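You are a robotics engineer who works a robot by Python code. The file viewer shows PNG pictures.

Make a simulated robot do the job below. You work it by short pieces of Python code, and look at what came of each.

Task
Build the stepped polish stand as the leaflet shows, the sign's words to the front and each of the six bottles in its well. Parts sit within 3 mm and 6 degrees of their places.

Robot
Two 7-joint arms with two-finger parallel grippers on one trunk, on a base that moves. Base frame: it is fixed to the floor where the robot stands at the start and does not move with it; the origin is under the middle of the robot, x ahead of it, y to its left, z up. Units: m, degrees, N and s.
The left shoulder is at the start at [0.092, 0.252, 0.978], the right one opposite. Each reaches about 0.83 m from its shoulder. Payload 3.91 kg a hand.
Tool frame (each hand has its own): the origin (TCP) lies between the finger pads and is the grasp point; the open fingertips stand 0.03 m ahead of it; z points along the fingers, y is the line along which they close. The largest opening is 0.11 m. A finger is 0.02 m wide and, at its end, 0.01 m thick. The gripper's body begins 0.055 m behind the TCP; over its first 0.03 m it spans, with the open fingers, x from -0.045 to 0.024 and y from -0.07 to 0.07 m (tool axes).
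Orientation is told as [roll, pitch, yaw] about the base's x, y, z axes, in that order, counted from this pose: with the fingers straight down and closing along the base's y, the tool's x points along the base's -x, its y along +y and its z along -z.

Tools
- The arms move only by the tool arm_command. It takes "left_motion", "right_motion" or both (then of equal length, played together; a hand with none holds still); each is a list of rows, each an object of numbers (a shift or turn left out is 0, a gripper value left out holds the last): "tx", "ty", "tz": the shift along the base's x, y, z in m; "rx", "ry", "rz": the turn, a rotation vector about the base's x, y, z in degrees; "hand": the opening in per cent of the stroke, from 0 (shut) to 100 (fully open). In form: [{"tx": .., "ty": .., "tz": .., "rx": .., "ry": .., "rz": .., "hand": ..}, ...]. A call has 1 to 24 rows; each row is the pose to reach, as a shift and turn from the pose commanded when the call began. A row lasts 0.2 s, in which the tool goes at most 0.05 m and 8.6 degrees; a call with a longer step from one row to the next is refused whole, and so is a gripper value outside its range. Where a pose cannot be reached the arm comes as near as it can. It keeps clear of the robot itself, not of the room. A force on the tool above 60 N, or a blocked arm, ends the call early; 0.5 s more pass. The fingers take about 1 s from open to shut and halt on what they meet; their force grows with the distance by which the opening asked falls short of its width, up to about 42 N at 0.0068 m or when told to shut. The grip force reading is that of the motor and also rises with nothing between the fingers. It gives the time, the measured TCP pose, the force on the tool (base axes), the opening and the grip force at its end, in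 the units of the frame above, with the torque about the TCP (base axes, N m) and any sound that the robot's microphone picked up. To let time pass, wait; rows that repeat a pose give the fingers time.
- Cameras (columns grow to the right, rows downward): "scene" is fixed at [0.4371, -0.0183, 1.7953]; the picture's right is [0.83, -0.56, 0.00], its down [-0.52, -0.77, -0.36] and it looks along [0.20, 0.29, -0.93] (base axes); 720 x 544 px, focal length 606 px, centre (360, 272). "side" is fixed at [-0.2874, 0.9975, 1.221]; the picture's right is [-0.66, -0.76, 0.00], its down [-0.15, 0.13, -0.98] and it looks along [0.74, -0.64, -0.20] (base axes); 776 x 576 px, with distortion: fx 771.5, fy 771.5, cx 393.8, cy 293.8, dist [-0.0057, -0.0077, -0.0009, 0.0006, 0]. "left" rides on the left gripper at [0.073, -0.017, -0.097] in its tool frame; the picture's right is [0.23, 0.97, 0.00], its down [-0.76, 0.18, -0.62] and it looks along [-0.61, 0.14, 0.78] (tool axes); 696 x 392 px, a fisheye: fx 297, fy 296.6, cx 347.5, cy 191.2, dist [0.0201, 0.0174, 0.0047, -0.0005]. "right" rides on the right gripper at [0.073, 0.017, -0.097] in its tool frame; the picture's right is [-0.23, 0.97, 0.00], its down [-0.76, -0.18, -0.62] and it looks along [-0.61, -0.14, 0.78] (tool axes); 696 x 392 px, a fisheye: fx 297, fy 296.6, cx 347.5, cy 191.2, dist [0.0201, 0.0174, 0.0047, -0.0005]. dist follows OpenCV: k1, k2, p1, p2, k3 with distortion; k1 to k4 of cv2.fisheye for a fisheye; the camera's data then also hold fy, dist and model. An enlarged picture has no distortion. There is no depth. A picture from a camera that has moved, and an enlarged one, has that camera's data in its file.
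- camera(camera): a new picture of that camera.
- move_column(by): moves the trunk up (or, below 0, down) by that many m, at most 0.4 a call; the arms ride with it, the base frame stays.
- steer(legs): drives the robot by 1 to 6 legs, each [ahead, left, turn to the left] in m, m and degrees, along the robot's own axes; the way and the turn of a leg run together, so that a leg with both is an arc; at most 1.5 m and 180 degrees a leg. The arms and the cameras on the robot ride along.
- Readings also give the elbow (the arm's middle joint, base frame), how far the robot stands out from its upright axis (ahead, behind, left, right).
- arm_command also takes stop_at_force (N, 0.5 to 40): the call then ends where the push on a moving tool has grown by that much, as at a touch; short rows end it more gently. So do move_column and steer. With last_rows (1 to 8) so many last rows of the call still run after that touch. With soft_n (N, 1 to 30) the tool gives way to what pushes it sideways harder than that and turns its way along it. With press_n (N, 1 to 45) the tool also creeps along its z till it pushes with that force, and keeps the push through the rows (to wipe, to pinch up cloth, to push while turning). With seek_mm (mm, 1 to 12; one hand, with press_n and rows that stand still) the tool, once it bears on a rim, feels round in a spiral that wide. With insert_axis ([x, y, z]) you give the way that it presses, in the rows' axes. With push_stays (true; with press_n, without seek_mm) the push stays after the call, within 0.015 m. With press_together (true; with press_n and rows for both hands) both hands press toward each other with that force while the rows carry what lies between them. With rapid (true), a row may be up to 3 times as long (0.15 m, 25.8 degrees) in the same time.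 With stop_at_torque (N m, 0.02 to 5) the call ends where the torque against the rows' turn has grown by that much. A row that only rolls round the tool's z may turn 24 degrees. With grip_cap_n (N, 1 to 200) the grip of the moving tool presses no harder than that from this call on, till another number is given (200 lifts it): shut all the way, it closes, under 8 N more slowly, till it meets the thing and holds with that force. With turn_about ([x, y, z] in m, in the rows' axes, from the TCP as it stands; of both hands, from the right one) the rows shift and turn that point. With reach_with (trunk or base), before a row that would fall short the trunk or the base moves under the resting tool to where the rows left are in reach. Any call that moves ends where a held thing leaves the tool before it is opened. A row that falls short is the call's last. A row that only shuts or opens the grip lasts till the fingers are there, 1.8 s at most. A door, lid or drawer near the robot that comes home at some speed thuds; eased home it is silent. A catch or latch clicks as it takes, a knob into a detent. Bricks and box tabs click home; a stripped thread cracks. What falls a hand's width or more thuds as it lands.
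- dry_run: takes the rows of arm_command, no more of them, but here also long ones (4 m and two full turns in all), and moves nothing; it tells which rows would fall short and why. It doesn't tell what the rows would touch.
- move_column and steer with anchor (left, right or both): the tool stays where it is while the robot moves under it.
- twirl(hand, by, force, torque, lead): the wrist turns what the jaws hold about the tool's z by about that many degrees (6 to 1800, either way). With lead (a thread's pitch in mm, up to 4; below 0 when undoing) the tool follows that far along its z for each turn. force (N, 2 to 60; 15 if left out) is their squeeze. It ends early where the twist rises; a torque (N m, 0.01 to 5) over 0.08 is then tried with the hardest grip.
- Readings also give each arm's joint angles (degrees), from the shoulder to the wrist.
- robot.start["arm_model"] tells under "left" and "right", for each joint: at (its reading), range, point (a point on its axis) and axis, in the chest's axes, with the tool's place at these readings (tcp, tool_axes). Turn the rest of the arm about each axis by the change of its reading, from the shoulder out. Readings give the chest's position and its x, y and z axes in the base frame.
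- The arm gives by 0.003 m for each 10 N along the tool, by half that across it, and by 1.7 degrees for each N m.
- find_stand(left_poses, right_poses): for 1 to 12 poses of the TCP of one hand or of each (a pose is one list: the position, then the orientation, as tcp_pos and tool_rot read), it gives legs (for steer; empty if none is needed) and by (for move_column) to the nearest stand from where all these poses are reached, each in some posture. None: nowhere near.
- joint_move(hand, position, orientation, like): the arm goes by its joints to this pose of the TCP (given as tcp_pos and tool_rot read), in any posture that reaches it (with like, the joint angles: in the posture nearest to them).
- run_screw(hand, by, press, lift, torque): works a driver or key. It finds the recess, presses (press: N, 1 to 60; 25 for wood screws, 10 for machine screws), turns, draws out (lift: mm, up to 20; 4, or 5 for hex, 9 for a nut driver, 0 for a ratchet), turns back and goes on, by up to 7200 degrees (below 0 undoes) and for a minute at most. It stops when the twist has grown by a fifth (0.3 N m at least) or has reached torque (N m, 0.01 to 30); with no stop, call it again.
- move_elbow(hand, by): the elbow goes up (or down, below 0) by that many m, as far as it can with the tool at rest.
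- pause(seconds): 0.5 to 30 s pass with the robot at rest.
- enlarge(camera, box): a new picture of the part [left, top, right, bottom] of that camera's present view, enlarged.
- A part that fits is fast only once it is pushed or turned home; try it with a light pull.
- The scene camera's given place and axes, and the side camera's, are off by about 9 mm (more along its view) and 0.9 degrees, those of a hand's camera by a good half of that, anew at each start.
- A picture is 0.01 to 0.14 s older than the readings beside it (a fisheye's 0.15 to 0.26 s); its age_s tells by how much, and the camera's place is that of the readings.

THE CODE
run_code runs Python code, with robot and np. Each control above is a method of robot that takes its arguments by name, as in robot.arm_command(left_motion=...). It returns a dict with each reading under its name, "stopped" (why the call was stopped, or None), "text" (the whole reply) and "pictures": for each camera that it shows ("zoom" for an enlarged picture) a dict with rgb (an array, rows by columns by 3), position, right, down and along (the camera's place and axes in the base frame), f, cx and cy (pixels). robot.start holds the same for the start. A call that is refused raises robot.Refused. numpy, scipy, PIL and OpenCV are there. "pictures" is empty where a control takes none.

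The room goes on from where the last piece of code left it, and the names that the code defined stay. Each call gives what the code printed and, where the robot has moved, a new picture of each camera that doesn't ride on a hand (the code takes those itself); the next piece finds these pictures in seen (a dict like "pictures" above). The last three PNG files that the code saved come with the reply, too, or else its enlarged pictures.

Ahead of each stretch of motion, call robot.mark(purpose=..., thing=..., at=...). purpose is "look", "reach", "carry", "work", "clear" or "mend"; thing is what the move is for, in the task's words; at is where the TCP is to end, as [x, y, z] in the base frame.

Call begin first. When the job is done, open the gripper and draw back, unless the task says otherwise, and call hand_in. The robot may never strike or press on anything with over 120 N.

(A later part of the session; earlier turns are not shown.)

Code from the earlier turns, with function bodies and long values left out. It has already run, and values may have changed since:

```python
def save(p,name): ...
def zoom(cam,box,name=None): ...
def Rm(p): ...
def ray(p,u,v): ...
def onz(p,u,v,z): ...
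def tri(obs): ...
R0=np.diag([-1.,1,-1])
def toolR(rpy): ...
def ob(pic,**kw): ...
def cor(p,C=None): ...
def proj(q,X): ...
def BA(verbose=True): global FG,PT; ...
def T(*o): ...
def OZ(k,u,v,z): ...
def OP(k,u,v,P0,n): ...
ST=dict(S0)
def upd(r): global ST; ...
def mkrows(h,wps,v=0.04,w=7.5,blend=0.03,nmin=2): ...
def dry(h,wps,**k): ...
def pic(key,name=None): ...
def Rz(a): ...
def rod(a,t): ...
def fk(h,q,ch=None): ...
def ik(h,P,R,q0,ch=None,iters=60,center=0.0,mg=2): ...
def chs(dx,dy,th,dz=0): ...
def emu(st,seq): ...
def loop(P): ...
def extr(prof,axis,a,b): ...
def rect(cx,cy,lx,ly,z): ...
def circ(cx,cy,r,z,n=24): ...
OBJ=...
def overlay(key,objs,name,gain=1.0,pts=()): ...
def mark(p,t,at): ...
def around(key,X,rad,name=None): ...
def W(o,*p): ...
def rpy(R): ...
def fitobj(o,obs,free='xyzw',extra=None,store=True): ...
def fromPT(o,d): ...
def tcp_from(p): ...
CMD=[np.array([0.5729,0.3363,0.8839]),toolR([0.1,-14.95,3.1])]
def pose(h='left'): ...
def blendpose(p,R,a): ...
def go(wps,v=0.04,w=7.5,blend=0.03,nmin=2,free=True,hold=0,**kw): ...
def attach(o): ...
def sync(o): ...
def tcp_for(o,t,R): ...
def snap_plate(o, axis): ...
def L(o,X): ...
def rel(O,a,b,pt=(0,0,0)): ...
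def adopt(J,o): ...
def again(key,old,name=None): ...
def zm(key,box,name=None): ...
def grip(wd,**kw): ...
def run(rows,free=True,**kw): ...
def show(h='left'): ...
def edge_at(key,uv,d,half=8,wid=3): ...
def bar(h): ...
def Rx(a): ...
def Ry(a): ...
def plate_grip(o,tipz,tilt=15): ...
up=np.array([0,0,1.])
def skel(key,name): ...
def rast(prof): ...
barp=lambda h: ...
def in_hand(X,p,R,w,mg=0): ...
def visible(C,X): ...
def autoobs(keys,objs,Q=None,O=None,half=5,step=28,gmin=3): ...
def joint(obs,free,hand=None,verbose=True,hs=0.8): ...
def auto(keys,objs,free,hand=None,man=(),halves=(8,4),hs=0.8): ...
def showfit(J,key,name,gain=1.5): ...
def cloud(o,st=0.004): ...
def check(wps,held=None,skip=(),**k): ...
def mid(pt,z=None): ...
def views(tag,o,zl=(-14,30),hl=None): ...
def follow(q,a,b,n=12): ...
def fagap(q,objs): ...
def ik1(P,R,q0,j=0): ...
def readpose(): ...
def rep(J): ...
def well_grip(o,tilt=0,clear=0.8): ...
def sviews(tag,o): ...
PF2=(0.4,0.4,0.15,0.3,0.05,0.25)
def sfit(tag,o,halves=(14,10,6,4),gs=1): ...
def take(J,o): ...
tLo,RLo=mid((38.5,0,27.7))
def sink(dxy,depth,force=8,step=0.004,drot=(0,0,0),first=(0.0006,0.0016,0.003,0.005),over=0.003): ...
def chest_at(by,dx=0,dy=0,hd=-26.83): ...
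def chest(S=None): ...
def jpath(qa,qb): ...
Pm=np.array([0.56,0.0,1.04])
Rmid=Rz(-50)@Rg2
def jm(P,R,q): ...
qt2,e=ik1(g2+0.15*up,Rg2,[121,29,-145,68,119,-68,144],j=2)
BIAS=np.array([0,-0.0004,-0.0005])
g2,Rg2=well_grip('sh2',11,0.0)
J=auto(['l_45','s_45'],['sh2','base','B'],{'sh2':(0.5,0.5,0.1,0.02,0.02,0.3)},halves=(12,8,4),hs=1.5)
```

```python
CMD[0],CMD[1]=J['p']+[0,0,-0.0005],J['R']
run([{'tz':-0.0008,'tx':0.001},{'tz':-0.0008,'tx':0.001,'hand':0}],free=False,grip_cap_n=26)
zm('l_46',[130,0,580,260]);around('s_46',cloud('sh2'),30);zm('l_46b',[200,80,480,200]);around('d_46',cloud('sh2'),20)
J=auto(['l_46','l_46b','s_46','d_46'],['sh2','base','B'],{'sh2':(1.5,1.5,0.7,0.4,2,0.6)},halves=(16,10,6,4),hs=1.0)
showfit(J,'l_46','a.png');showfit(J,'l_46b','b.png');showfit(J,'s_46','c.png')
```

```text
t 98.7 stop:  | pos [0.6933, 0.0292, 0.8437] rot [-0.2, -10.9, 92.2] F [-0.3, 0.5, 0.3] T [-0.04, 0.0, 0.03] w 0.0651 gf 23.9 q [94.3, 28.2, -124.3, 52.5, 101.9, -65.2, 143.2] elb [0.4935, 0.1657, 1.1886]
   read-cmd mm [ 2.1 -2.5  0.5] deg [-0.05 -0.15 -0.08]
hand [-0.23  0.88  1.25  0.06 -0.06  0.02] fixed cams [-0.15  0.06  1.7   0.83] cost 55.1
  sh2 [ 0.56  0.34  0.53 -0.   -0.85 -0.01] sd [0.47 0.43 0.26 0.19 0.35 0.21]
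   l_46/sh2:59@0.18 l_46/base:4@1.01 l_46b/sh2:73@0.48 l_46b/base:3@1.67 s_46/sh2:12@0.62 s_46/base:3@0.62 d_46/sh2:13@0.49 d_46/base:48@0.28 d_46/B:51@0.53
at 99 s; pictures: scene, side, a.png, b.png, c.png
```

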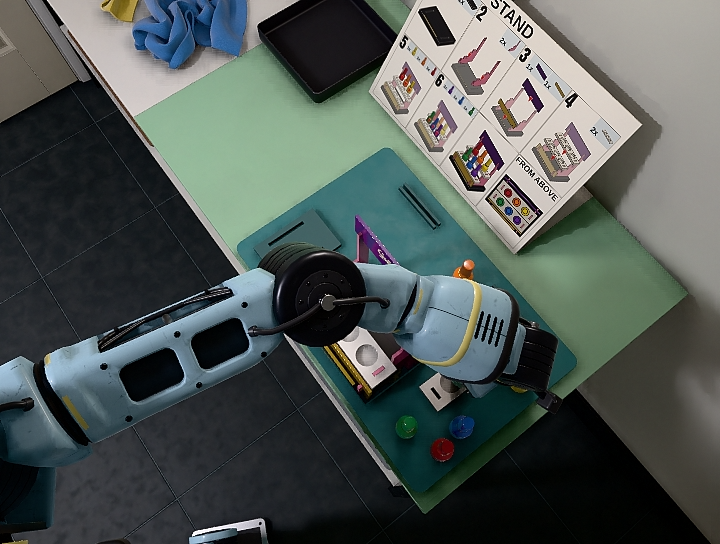

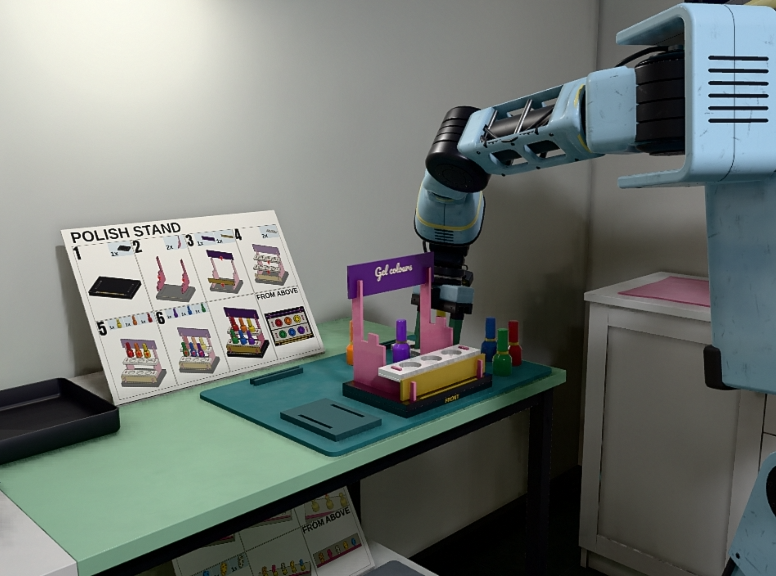

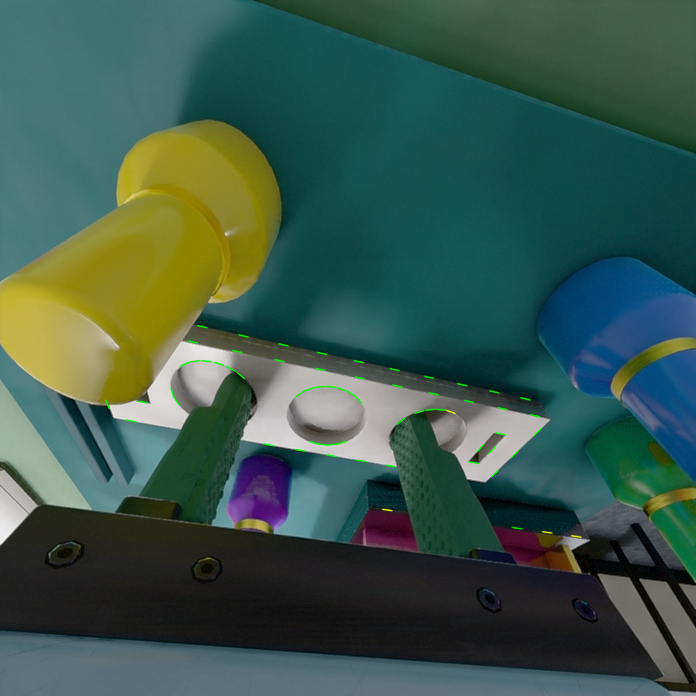

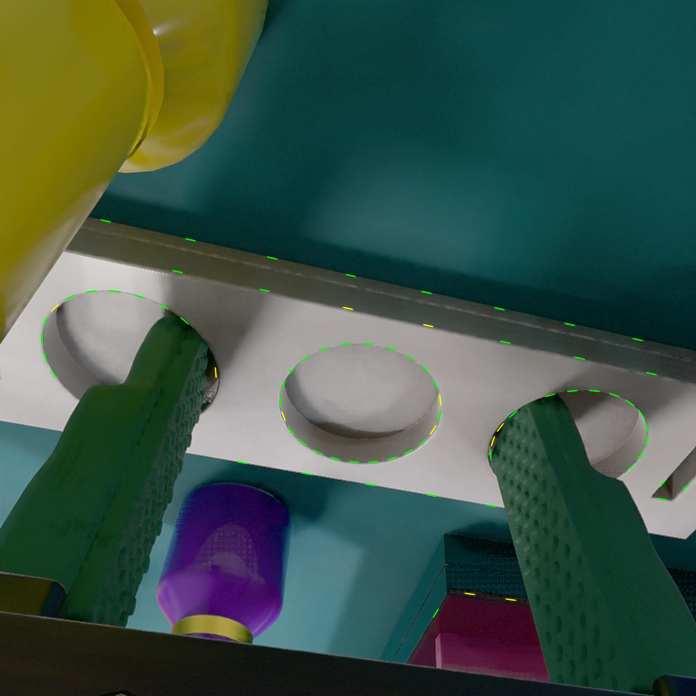

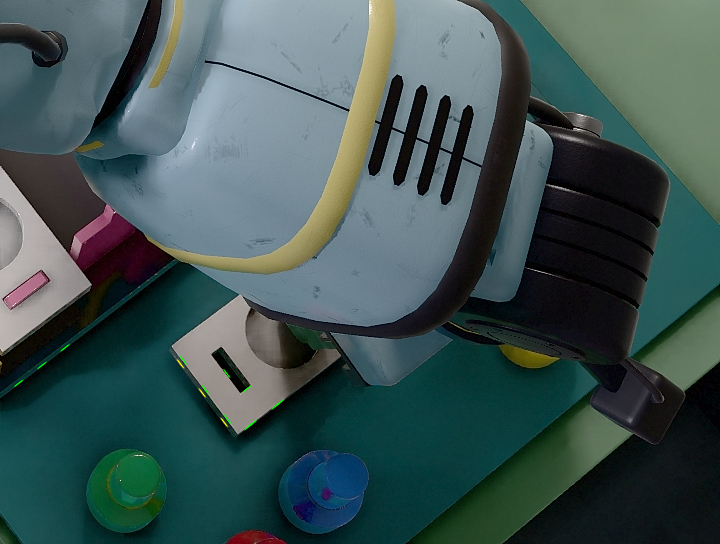

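```python
adopt(J,'sh2')
tUp,RUp=mid((89.4,0,69));pI,RI=tcp_for('sh2',tUp,RUp)
mark('carry','upper shelf',pI)
p,R=pose()
go([(p+[0,-0.001,0.025],R)],v=0.015);sync('sh2')
zm('l_47',[130,0,580,260]);around('s_47',cloud('sh2'),30);zm('l_47b',[200,80,480,200]);around('d_47',cloud('sh2'),20)
J=auto(['l_47','l_47b','d_47'],['sh2','base','B'],{'sh2':(0.5,0.5,0.5,0.4,2,0.3)},'sh2',halves=(16,10,6,4),hs=1.0)
showfit(J,'l_47','a.png');showfit(J,'l_47b','b.png')
adopt(J,'sh2');pI,RI=tcp_for('sh2',tUp,RUp);p,R=pose();ex=RUp[:,0]
w=[(p+[0,-0.003,0.105],R),([0.60,-0.045,0.985],Rz(-45)@R),(pI+[-0.05,-0.12,0.045],RI),(pI-0.04*ex+0.04*up,RI),(pI-0.008*ex+0.025*up,RI)]
check(w,held='sh2',blend=0.04,v=0.033);dry('left',w+[(pI,RI)])
bx=np.array([pI+RI@[-0.045,y,z] for y in(-.015,.015) for z in(-0.055,-0.062,-0.1)]);print(np.round((bx-OBJ['sign'][1])@OBJ['sign'][2]*1000,1))
```

```text
in hand [ 0.0031 -0.0003  0.0346] [-0.09 10.17 -0.01]
t 100.0 stop:  | pos [0.6898, 0.0301, 0.8672] rot [-0.2, -11.0, 92.2] F [-0.9, -0.4, -1.1] T [0.0, -0.02, -0.03] w 0.0653 gf 23.7 q [96.5, 30.6, -121.9, 56.9, 99.2, -68.0, 145.2] elb [0.4951, 0.178, 1.2046]
   read-cmd mm [-1.3 -1.3 -0.9] deg [-0.03 -0.09 -0.1 ]
hand [-0.76  0.54 -1.36 -0.16  0.15  0.19] fixed cams [-0.16  0.02 -0.    0.  ] cost 50.0
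  sh2 [ 0.   -0.02 -0.04  0.05  0.06  0.06] sd [0.14 0.08 0.14 0.13 0.26 0.12]
   l_47/sh2:71@0.22 l_47/base:5@0.21 l_47/B:6@0.30 l_47b/sh2:77@0.53 l_47b/base:4@0.18 l_47b/B:5@0.20 d_47/sh2:25@0.27 d_47/base:23@0.42 d_47/B:58@0.50
in hand [ 0.0031 -0.0003  0.0346] [-0.14 10.23 -0.07]
22 rows; hand gap {'sign': (20, 21)} | forearm gap {'sign': (38, 0)} | held gap {'A': (10, 21), 'B': (10, 21)} | q end [ 124.   76. -134.  113.   76.  -64.   70.] 0 elb [0.3977 0.4191 1.2632]
every row is in reach
[[ -4.1 -13.9  29.4]
 [ -5.4 -13.8  36.3]
 [-12.2 -13.7  73.7]
 [ -4.1  16.1  29.3]
 [ -5.3  16.2  36.2]
 [-12.2  16.3  73.6]]
at 100 s; pictures: scene, side, a.png, b.png
```

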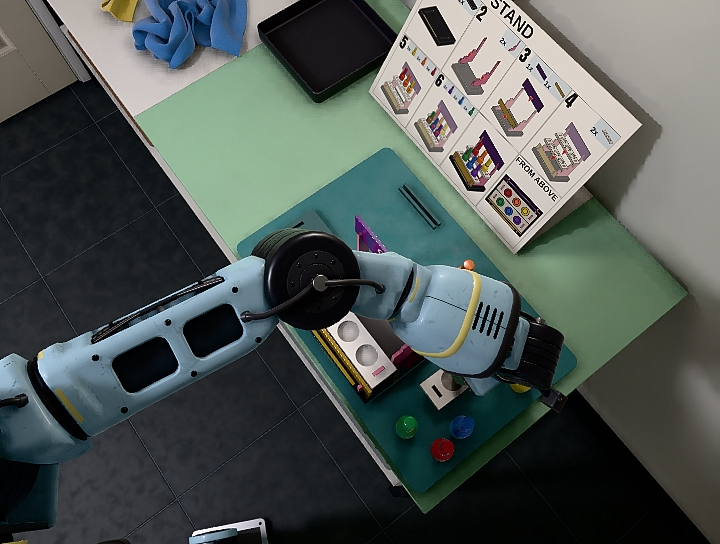

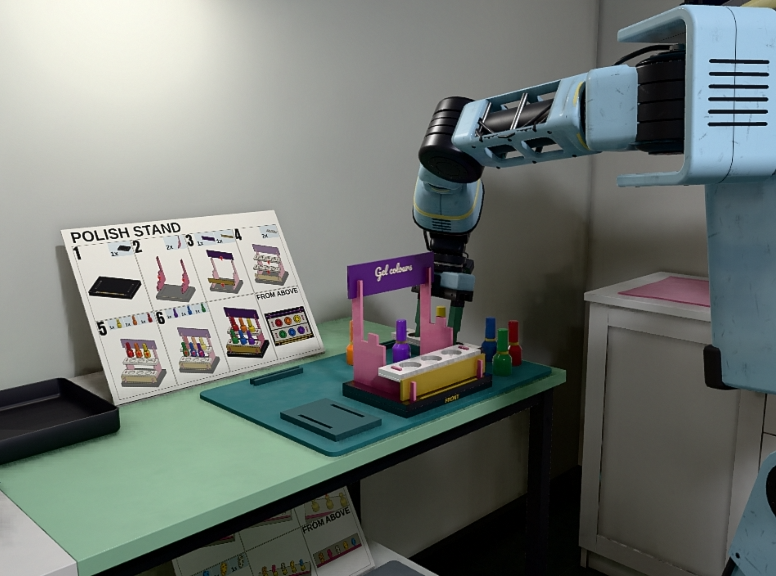

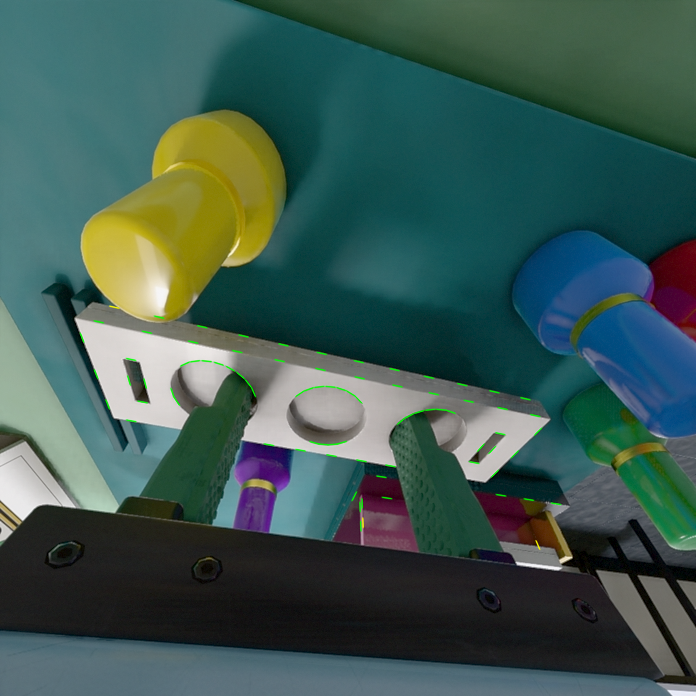

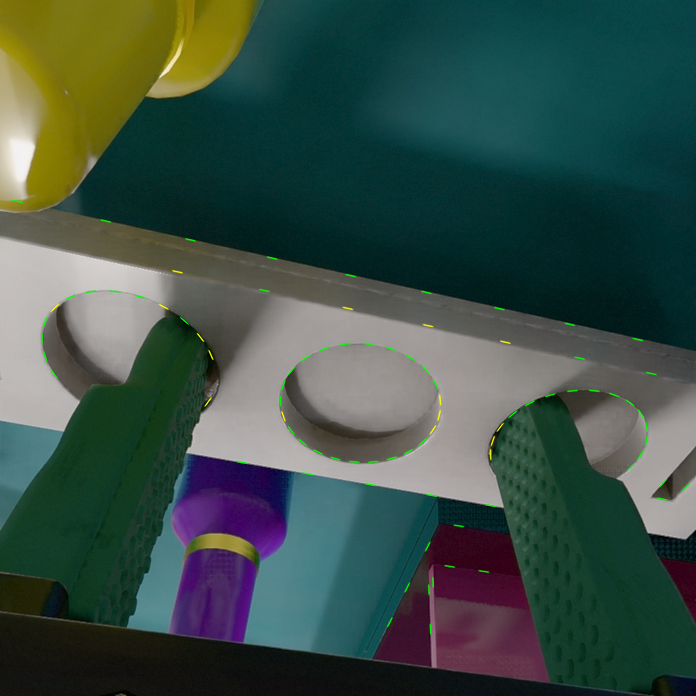

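```python
pI,RI=tcp_for('sh2',tUp+0.0007*up,RUp@Ry(-1.8))
w=[(p+[0,-0.003,0.105],R),([0.60,-0.045,0.985],Rz(-45)@R),(pI+[-0.05,-0.12,0.045],RI),(pI-0.04*ex+0.04*up,RI),(pI-0.007*ex+0.024*up,RI)]
check(w,held='sh2',blend=0.04,v=0.033)
mark('carry','upper shelf',pI)
go(w,blend=0.04,v=0.033,hold=1);CMD[0]=readpose()[0];sync('sh2')
def sfit(tag,o,halves=(14,10,6,4),gs=1):
    ks=sviews(tag,o)
    J=auto(ks,[o,'A','B','base','sh1','sign'],{o:tuple(gs*np.array((0.3,0.3,0.3,0.2,0.6,0.15))),'A':PF2,'B':PF2,'sh1':(0.7,0.5,0.5,0.1,0.1,0.3),'sign':(0.5,0.5,0.3,0.1,1,0.3)},o,halves=halves,hs=1.5)
    for n,s in(('A',1),('B',-1)): print(n,rel(J['O'],o,n,(0,s*77,0)))
    return J
J=sfit(48,'sh2')
showfit(J,'l_48','a.png');showfit(J,'d_48L','b.png');showfit(J,'s_48R','c.png')
```

```text
22 rows; hand gap {'sign': (20, 21)} | forearm gap {'sign': (38, 0)} | held gap {'A': (9, 21), 'B': (9, 21)} | q end [ 124.   77. -135.  115.   73.  -63.   72.] 0 elb [0.3961 0.4207 1.2634]
t 104.9 stop:  | pos [0.5899, 0.1814, 0.9544] rot [0.1, -12.1, 3.2] F [0.6, -0.3, -1.2] T [-0.01, 0.03, -0.01] w 0.0653 gf 23.9 q [114.5, 77.5, -123.8, 114.2, 71.5, -65.6, 71.5] elb [0.3952, 0.4202, 1.249]
   read-cmd mm [ 1.4 -0.9 -2.5] deg [ 0.28 -0.11  0.1 ]
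hand [ 0.41 -0.5  -0.45  0.15 -0.13 -0.07] fixed cams [-0.12 -0.27 -0.19  0.06] cost 155.5
  sh2 [-0.03  0.1  -0.1   0.02  0.54  0.15] sd [0.07 0.07 0.06 0.07 0.13 0.07]
  A [-0.22 -0.16 -0.02 -0.15 -0.01  0.05] sd [0.16 0.2  0.12 0.17 0.05 0.15]
  B [-0.08  0.05  0.09  0.04  0.03  0.21] sd [0.15 0.15 0.14 0.09 0.05 0.11]
  sh1 [ 0.33  0.14  0.45 -0.03 -0.04 -0.1 ] sd [0.12 0.1  0.16 0.08 0.12 0.08]
  sign [0.01 0.05 0.   0.   0.   0.03] sd [0.32 0.17 0.3  0.1  0.29 0.23]
   d_48L/sh2:65@0.64 d_48L/A:51@0.70 d_48L/sh1:12@0.34 d_48R/sh2:53@0.39 d_48R/B:31@0.50 s_48R/sh2:40@0.47 s_48R/B:34@0.48 s_48R/base:13@0.22 s_48R/sh1:51@0.44 s_48R/sign:13@0.16 l_48L/sh2:38@0.39 l_48L/A:19@0.73 l_48L/base:3@1.71 l_48L/sh1:27@0.33 l_48R/sh2:36@0.44 l_48R/B:27@0.64 l_48R/base:4@0.74 l_48R/sh1:22@0.66 l_48/sh2:71@0.32 l_48/A:16@0.47 l_48/B:25@0.42 l_48/base:32@0.38 l_48/sh1:112@0.34
A (array([84.33, -1.28, 90.97]), array([ 0.24, -1.42, -0.08]))
B (array([84.47, -1.28, 90.23]), array([ 0.07, -1.42, -0.01]))
at 105 s; pictures: scene, side, a.png, b.png, c.png
```

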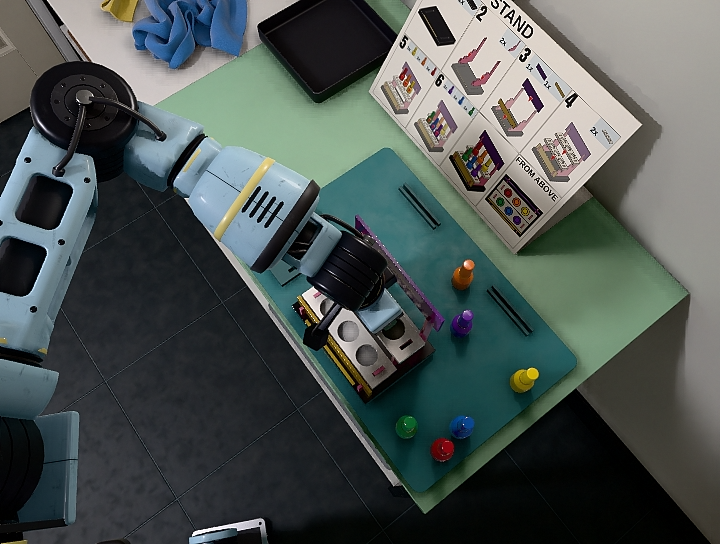

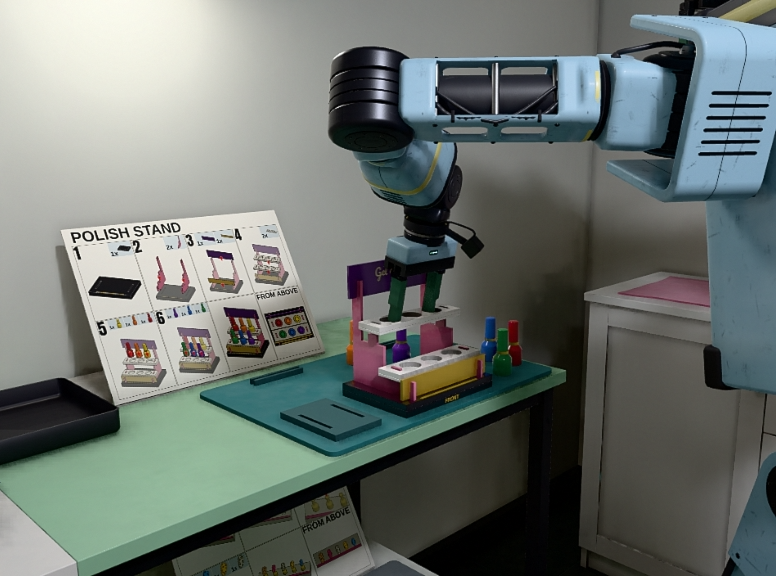

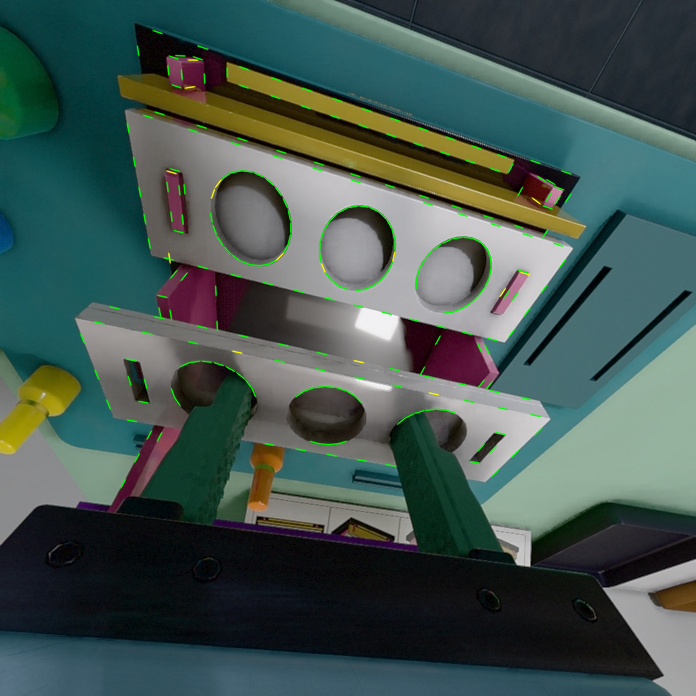

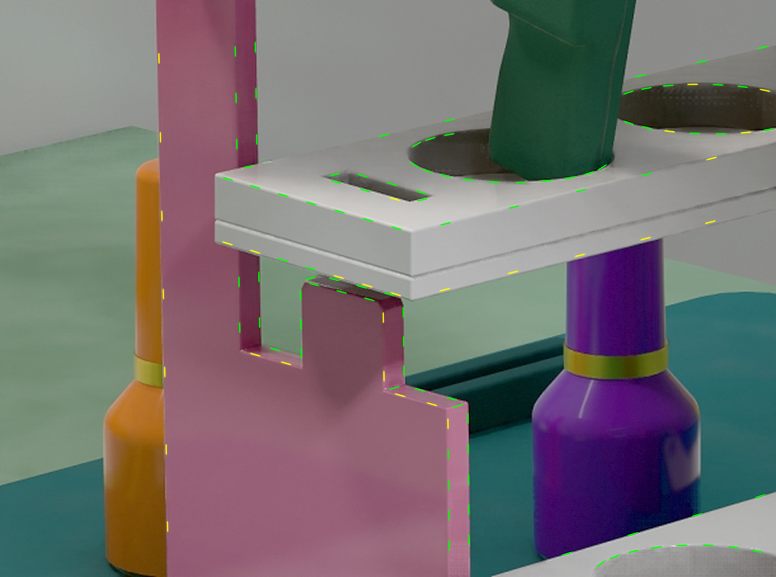

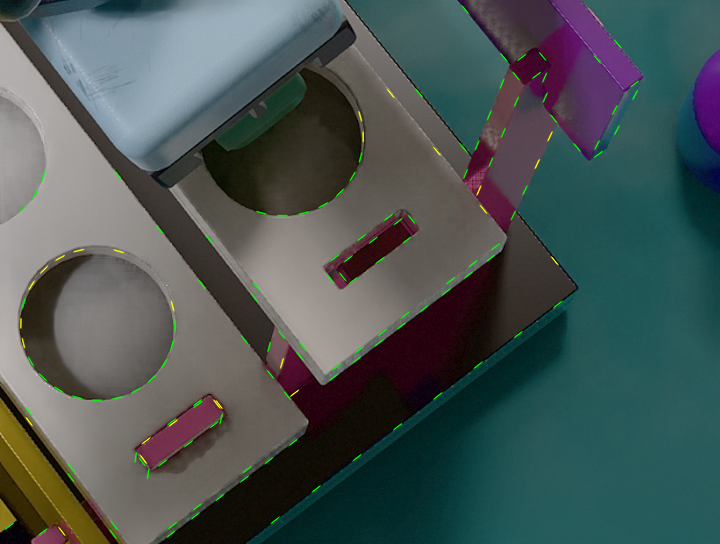

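```python
def take(J,o):
    adopt(J,o)
    for n in ['A','B','sh1']: OBJ[n]=J['O'][n]
take(J,'sh2');tUp,RUp=mid((89.4,0,69));pI,RI=tcp_for('sh2',tUp-0.0006*ex,RUp@Ry(-1.6))
go([(pI+0.0185*up,RI),(pI+0.0165*up,RI)],v=0.003,blend=0.002,hold=1);sync('sh2')
J=sfit(49,'sh2',gs=0.5)
showfit(J,'l_49R','a.png');showfit(J,'d_49L','b.png');showfit(J,'s_49R','c.png')
```

```text
in hand [ 0.0032 -0.0002  0.0347] [-0.19 10.77 -0.23]
t 106.2 stop:  | pos [0.5939, 0.1834, 0.9522] rot [-0.2, -12.5, 2.7] F [-0.4, 0.4, -0.2] T [0.03, 0.02, 0.01] w 0.0653 gf 23.9 q [114.0, 77.7, -123.7, 113.2, 71.4, -64.5, 70.2] elb [0.3951, 0.4225, 1.2485]
   read-cmd mm [0.2 0.6 2.8] deg [-0.08 -0.08 -0.35]
hand [ 0.69  0.18  1.81 -0.18  0.34 -0.4 ] fixed cams [-0.03 -0.11 -0.25  0.  ] cost 208.9
  sh2 [ 0.28  0.21 -0.14 -0.02 -0.39 -0.01] sd [0.08 0.07 0.07 0.06 0.15 0.05]
  A [ 0.37 -0.03  0.09 -0.04 -0.   -0.15] sd [0.16 0.2  0.15 0.17 0.05 0.17]
  B [ 0.1   0.15  0.11  0.    0.01 -0.02] sd [0.14 0.17 0.17 0.11 0.05 0.13]
  sh1 [ 0.26  0.11 -0.   -0.01 -0.04 -0.06] sd [0.12 0.11 0.17 0.06 0.11 0.08]
  sign [-0.02  0.01 -0.    0.    0.09  0.02] sd [0.32 0.17 0.3  0.1  0.25 0.22]
   d_49L/sh2:65@0.76 d_49L/A:45@0.76 d_49L/sh1:11@0.18 d_49R/sh2:54@0.91 d_49R/B:29@0.78 d_49R/sh1:4@0.46 s_49R/sh2:31@1.21 s_49R/B:31@0.48 s_49R/base:13@0.49 s_49R/sh1:52@0.61 s_49R/sign:14@0.17 l_49L/sh2:38@0.49 l_49L/A:23@0.59 l_49L/base:3@0.87 l_49L/sh1:25@0.34 l_49R/sh2:36@0.76 l_49R/B:27@0.88 l_49R/base:4@1.39 l_49R/sh1:19@0.58 l_49/sh2:70@0.32 l_49/A:17@0.36 l_49/B:25@0.49 l_49/base:36@0.41 l_49/sh1:98@0.26
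A (array([89.99,  0.43, 87.67]), array([-0.18, -1.64, -0.49]))
B (array([88.84,  0.25, 88.14]), array([-0.39, -1.65, -0.54]))
at 106 s; pictures: scene, side, a.png, b.png, c.png
```

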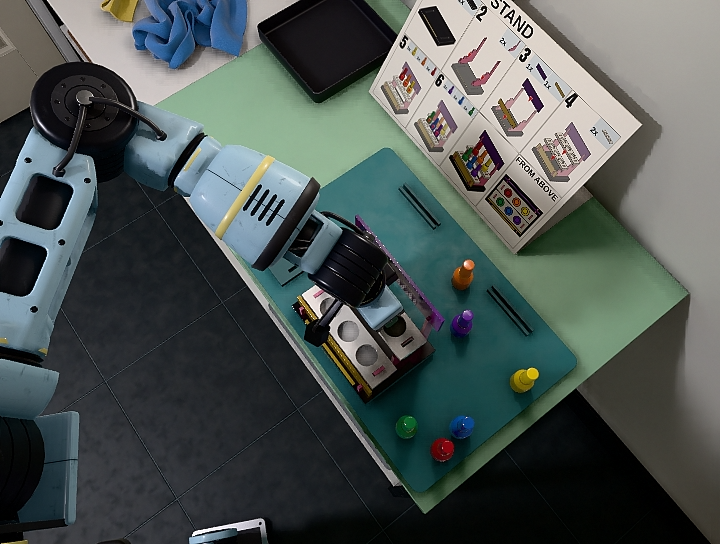

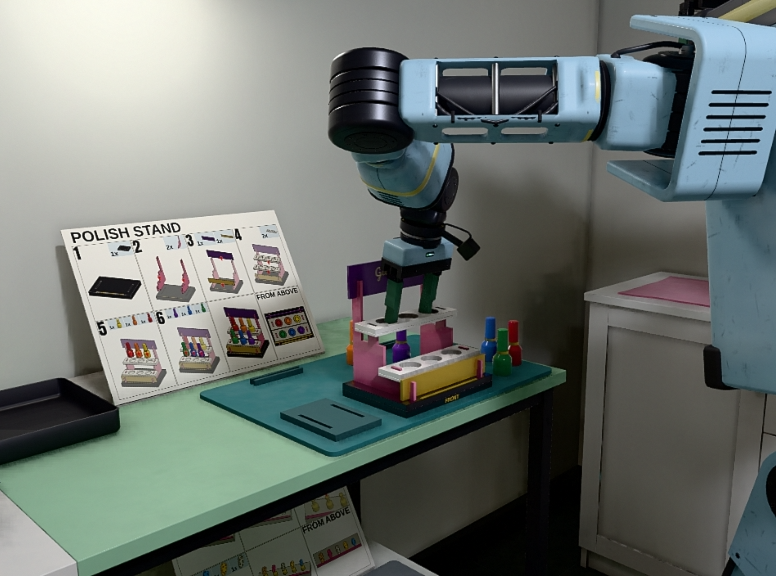

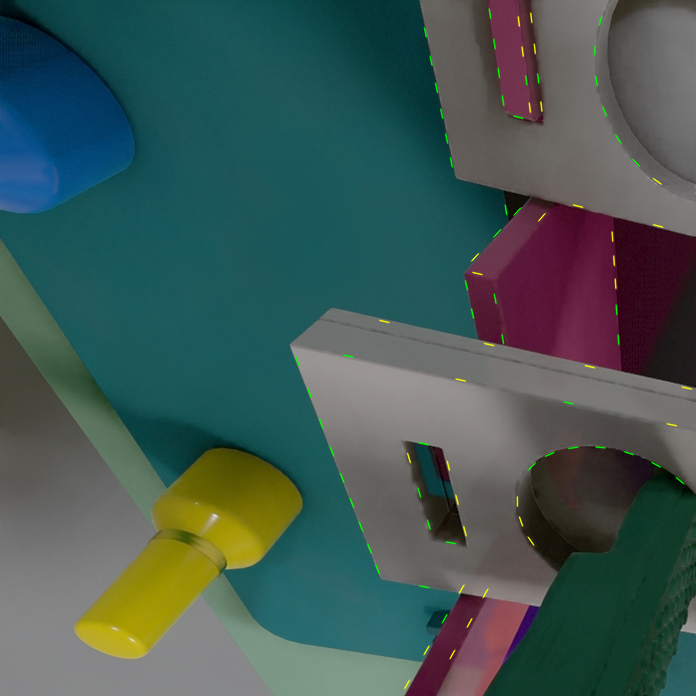

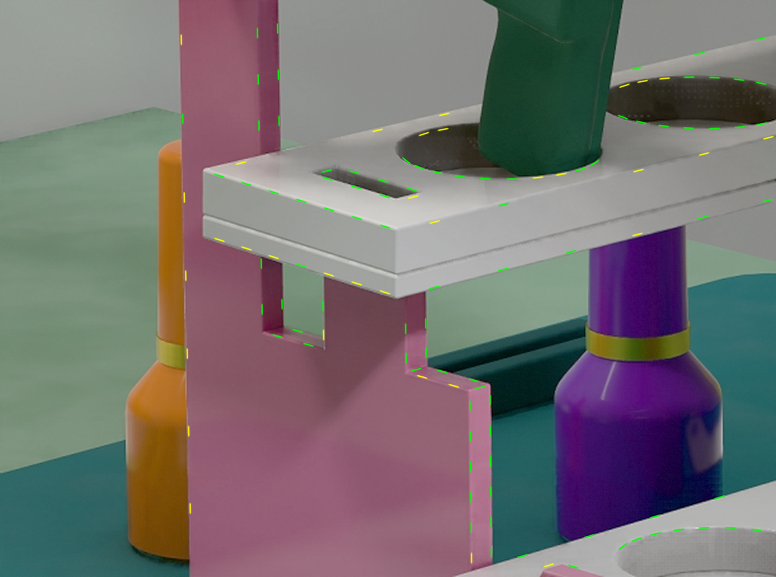

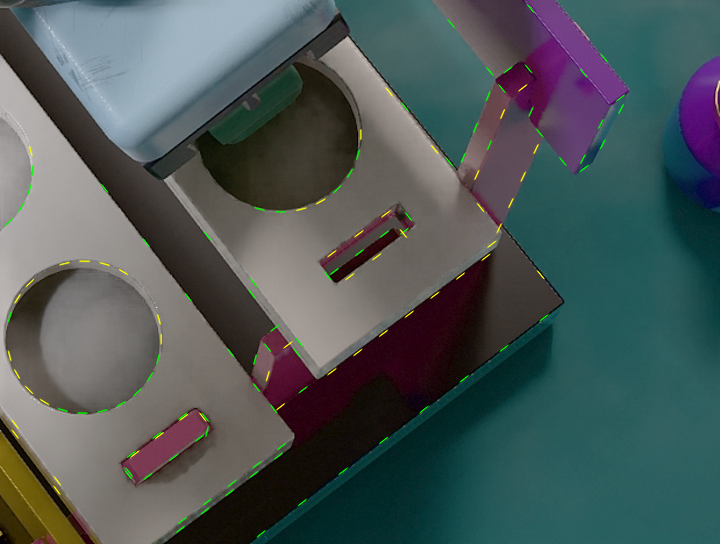

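```python
CMD[0],CMD[1]=J['p'],J['R'];sync('sh2')
J=sfit(50,'sh2',gs=0.3,halves=(8,6,4))
showfit(J,'l_50R','a.png');showfit(J,'d_50R','b.png');showfit(J,'s_50R','c.png')
```

```text
hand [ 0.18 -0.25 -0.14  0.07  0.08 -0.03] fixed cams [-0.16 -0.1  -0.25  0.01] cost 220.2
  sh2 [ 0.27  0.13 -0.09 -0.01 -0.44  0.  ] sd [0.08 0.06 0.06 0.04 0.16 0.04]
  A [ 0.4  -0.24  0.21 -0.01  0.01 -0.1 ] sd [0.16 0.21 0.19 0.17 0.05 0.16]
  B [0.06 0.1  0.09 0.02 0.04 0.01] sd [0.15 0.16 0.17 0.09 0.06 0.11]
  sh1 [ 0.31  0.03 -0.05  0.01 -0.03 -0.08] sd [0.12 0.12 0.18 0.06 0.1  0.08]
  sign [-0.02 -0.01 -0.    0.01  0.08  0.03] sd [0.32 0.17 0.3  0.1  0.25 0.22]
   d_50L/sh2:60@0.82 d_50L/A:47@0.79 d_50L/sh1:11@0.25 d_50R/sh2:55@0.78 d_50R/B:30@0.78 d_50R/sh1:3@0.22 s_50R/sh2:36@2.18 s_50R/B:31@0.43 s_50R/base:12@0.46 s_50R/sh1:48@0.66 s_50R/sign:14@0.21 l_50L/sh2:38@0.59 l_50L/A:24@0.65 l_50L/base:3@2.34 l_50L/sh1:24@0.39 l_50R/sh2:36@0.45 l_50R/B:27@0.65 l_50R/base:4@1.21 l_50R/sh1:20@0.60 l_50/sh2:68@0.26 l_50/A:17@0.36 l_50/B:27@0.43 l_50/base:36@0.41 l_50/sh1:99@0.26
A (array([90.07,  0.37, 87.56]), array([-0.13, -1.63, -0.56]))
B (array([88.93,  0.03, 87.95]), array([-0.33, -1.66, -0.59]))
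at 106 s; pictures: a.png, b.png, c.png
```

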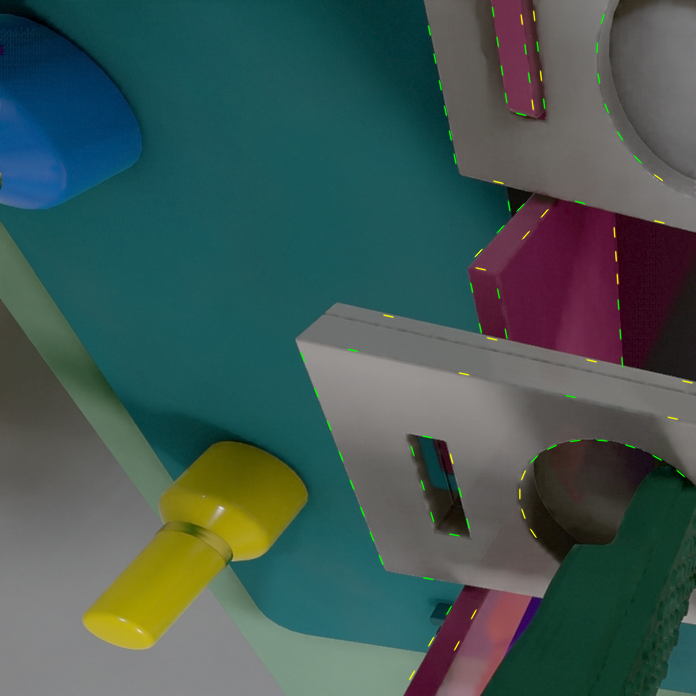

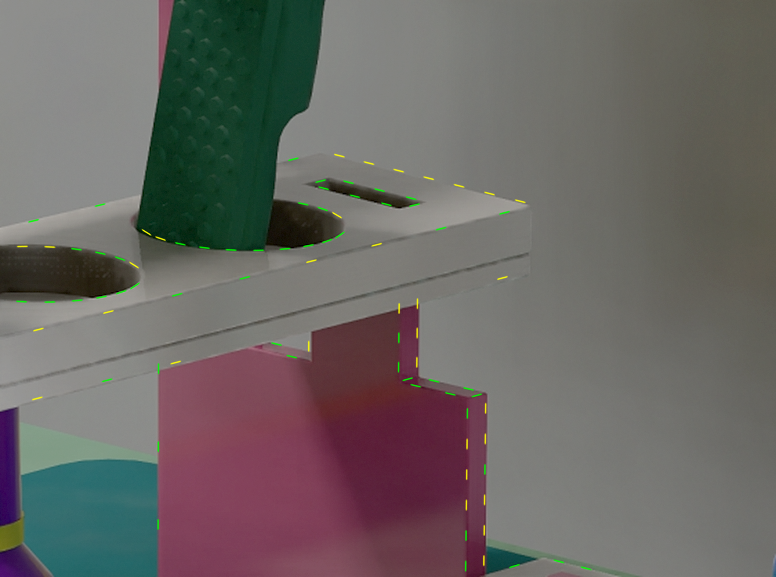

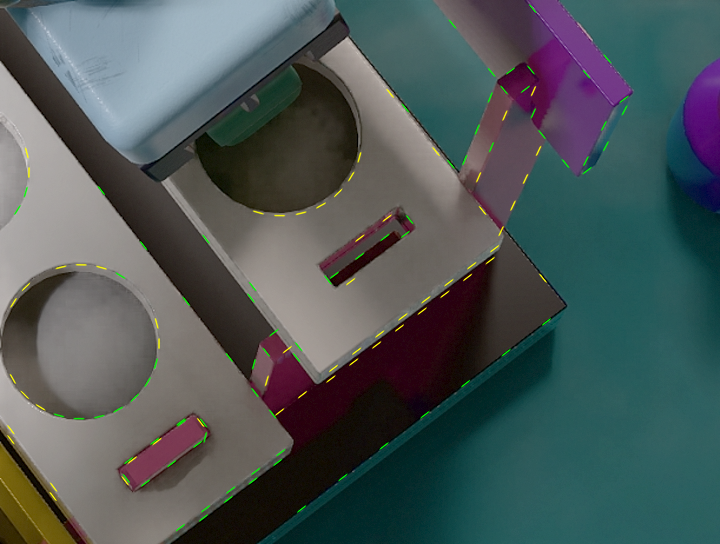

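```python
CMD[0],CMD[1]=J['p'],J['R'];sync('sh2')
def pr(J): print([ (n,rel(J['O'],'sh2',n,(0,s*77,0))) for n,s in(('A',1),('B',-1))])
base_={'A':PF2,'B':PF2,'sh1':(0.7,0.5,0.5,0.1,0.1,0.3),'sign':(0.5,0.5,0.3,0.1,1,0.3)}
m,t,R_=OBJ['sh2'];OBJ['sh2']=(m,t+[0,0.0006,0],R_)
Jf=auto(['d_50L','d_50R','s_50R','d_49L','s_49R'],['sh2','A','B','base','sh1','sign'],{'sh2':(2,2,2,1,1,1),**base_},halves=(8,6,4));pr(Jf)
showfit(Jf,'s_50R','a.png');showfit(Jf,'d_50R','b.png')
Jh=auto(['l_50L','l_50R','l_50'],['sh2','A','B','base','sh1'],{'sh2':(.3,.3,.3,.2,.5,.2),**base_},'sh2',halves=(8,6,4),hs=2);pr(Jh)
showfit(Jh,'l_50L','c.png')
```

```text
hand [0. 0. 0. 0. 0. 0.] fixed cams [-0.11 -0.21 -0.09 -0.03] cost 148.5
  sh2 [ 0.41  0.37 -0.07  0.03 -0.68 -0.14] sd [0.19 0.09 0.15 0.03 0.1  0.09]
  A [ 0.18  0.23  0.03  0.22 -0.02  0.16] sd [0.34 0.34 0.13 0.14 0.06 0.13]
  B [ 0.02  0.04  0.04 -0.07 -0.   -0.27] sd [0.18 0.15 0.13 0.09 0.04 0.13]
  sh1 [-0.25  0.06  0.01  0.05 -0.03  0.04] sd [0.2  0.1  0.16 0.07 0.11 0.13]
  sign [-0.14  0.05 -0.01  0.01  0.09  0.02] sd [0.31 0.14 0.3  0.09 0.18 0.21]
   d_50L/sh2:65@0.54 d_50L/A:47@0.78 d_50L/sh1:11@0.38 d_50R/sh2:54@0.40 d_50R/B:31@0.64 d_50R/sh1:3@0.21 s_50R/sh2:39@0.31 s_50R/B:30@0.43 s_50R/base:12@0.45 s_50R/sh1:46@0.54 s_50R/sign:14@0.23 d_49L/sh2:68@0.55 d_49L/A:49@0.74 d_49L/sh1:11@0.25 s_49R/sh2:38@0.36 s_49R/B:31@0.71 s_49R/base:13@0.24 s_49R/sh1:47@0.54 s_49R/sign:14@0.17
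[('A', (array([90.69,  0.97, 87.8 ]), array([-0.32, -1.85, -0.94]))), ('B', (array([89.01,  0.9 , 87.96]), array([-0.19, -1.86, -0.45])))]
hand [-0.79 -0.17  0.16  0.06 -0.41  0.16] fixed cams [ 0.  0.  0. -0.] cost 70.7
  sh2 [ 0.01  0.05 -0.05 -0.04 -0.02 -0.01] sd [0.1  0.09 0.07 0.09 0.22 0.09]
  A [ 0.08 -0.51  0.05 -0.31  0.01 -0.07] sd [0.22 0.33 0.17 0.26 0.05 0.19]
  B [ 0.15  0.07  0.06 -0.01  0.01  0.12] sd [0.21 0.23 0.17 0.17 0.05 0.17]
  sh1 [ 0.18 -0.13 -0.18  0.02 -0.04  0.1 ] sd [0.17 0.21 0.31 0.09 0.11 0.11]
  sign [0. 0. 0. 0. 0. 0.] sd [0.5 0.5 0.3 0.1 1.  0.3]
   l_50L/sh2:38@0.42 l_50L/A:25@0.52 l_50L/base:3@2.05 l_50L/sh1:24@0.38 l_50R/sh2:36@0.43 l_50R/B:28@0.60 l_50R/base:4@1.01 l_50R/sh1:21@0.61 l_50/sh2:68@0.32 l_50/A:17@0.31 l_50/B:27@0.34 l_50/base:39@0.38 l_50/sh1:112@0.32
[('A', (array([89.37,  0.  , 87.96]), array([ 0.18, -1.62, -0.45]))), ('B', (array([88.27, -0.21, 88.18]), array([-0.28, -1.61, -0.55])))]
at 106 s; pictures: a.png, b.png, c.png
```

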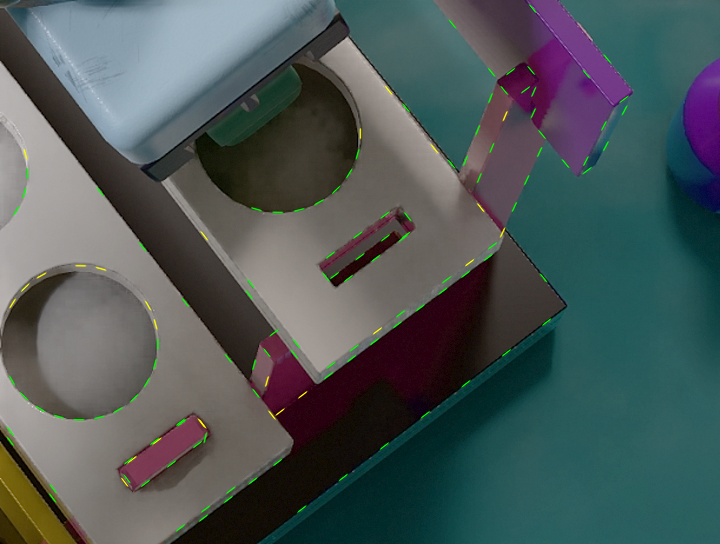

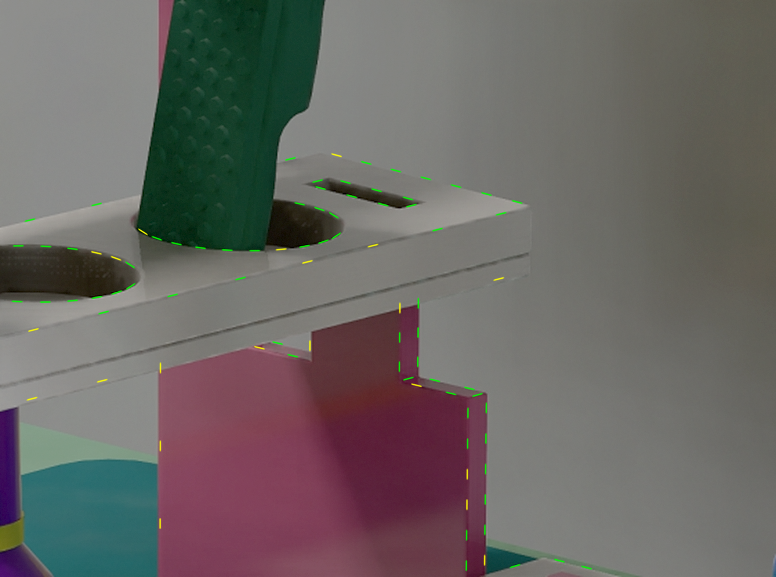

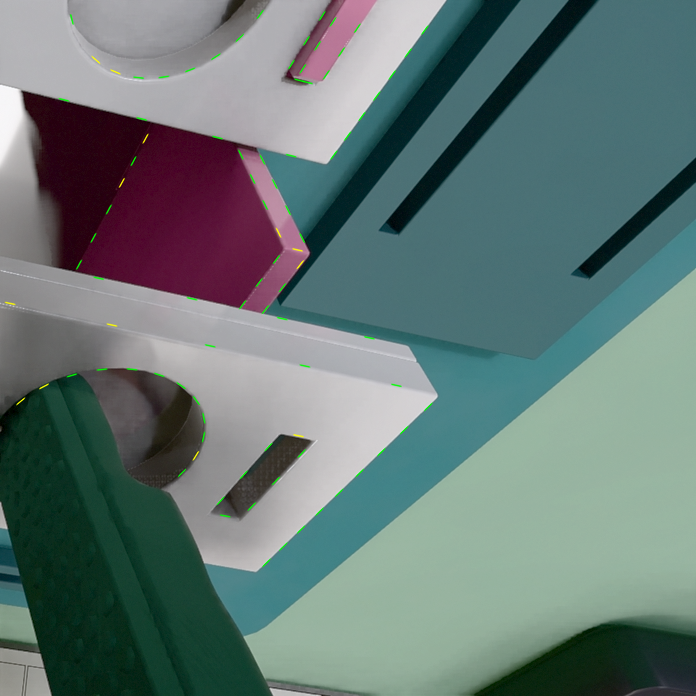

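```python
for n in ['A','B','sh1']: OBJ[n]=Jf['O'][n]
CMD[0],CMD[1]=tcp_for('sh2',*Jf['O']['sh2'][1:])
d=Rz(3.35)@[-0.0004,-0.0008,0]
rw=dict(tx=d[0],ty=d[1],tz=-0.0026,rx=0.15,rz=0.45)
run([{k:v*0.6 for k,v in rw.items()},rw,rw,rw]);sync('sh2')
J=sfit(51,'sh2',gs=0.3,halves=(12,8,6,4))
showfit(J,'d_51L','b.png');showfit(J,'s_51R','c.png')
```

```text
t 107.1 stop:  | pos [0.5954, 0.1829, 0.9498] rot [-0.1, -12.5, 3.1] F [0.2, -0.3, 0.2] T [0.02, 0.02, -0.02] w 0.0652 gf 23.5 q [113.6, 77.2, -123.7, 113.0, 71.2, -64.1, 71.1] elb [0.3951, 0.4211, 1.2508]
    {'left_mean force': [-0.08, -0.46, -1.11]}
   read-cmd mm [ 0.4 -1.2 -0. ] deg [-0.04  0.23  0.33]
hand [ 0.41 -0.32  0.15 -0.12  0.14  0.08] fixed cams [-0.09 -0.12 -0.1   0.03] cost 162.8
  sh2 [ 0.08  0.04 -0.07 -0.03 -0.14  0.01] sd [0.07 0.05 0.06 0.05 0.12 0.04]
  A [ 0.16 -0.22  0.04 -0.13 -0.01 -0.15] sd [0.15 0.2  0.13 0.17 0.05 0.17]
  B [-0.13  0.12  0.11  0.12  0.    0.14] sd [0.14 0.16 0.15 0.1  0.05 0.13]
  sh1 [ 0.28 -0.02  0.06 -0.07 -0.04 -0.13] sd [0.11 0.1  0.15 0.05 0.11 0.08]
  sign [-0.08  0.08 -0.    0.01  0.11 -0.  ] sd [0.32 0.17 0.3  0.1  0.27 0.23]
   d_51L/sh2:66@0.58 d_51L/A:45@0.73 d_51L/sh1:14@0.18 d_51R/sh2:54@0.40 d_51R/B:33@0.54 d_51R/sh1:7@0.16 s_51R/sh2:40@0.44 s_51R/B:30@0.78 s_51R/base:13@0.21 s_51R/sh1:42@0.47 s_51R/sign:13@0.20 l_51L/sh2:36@0.40 l_51L/A:24@0.67 l_51L/base:3@1.92 l_51L/sh1:23@0.36 l_51R/sh2:37@0.43 l_51R/B:28@0.72 l_51R/base:4@1.00 l_51R/sh1:18@0.73 l_51/sh2:68@0.26 l_51/A:17@0.43 l_51/B:27@0.29 l_51/base:39@0.42 l_51/sh1:108@0.29
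A (array([89.75, -0.34, 85.22]), array([-0.19, -1.78, -0.17]))
B (array([90.07, -0.5 , 85.32]), array([-0.32, -1.8 ,  0.05]))
at 107 s; pictures: scene, side, b.png, c.png
```

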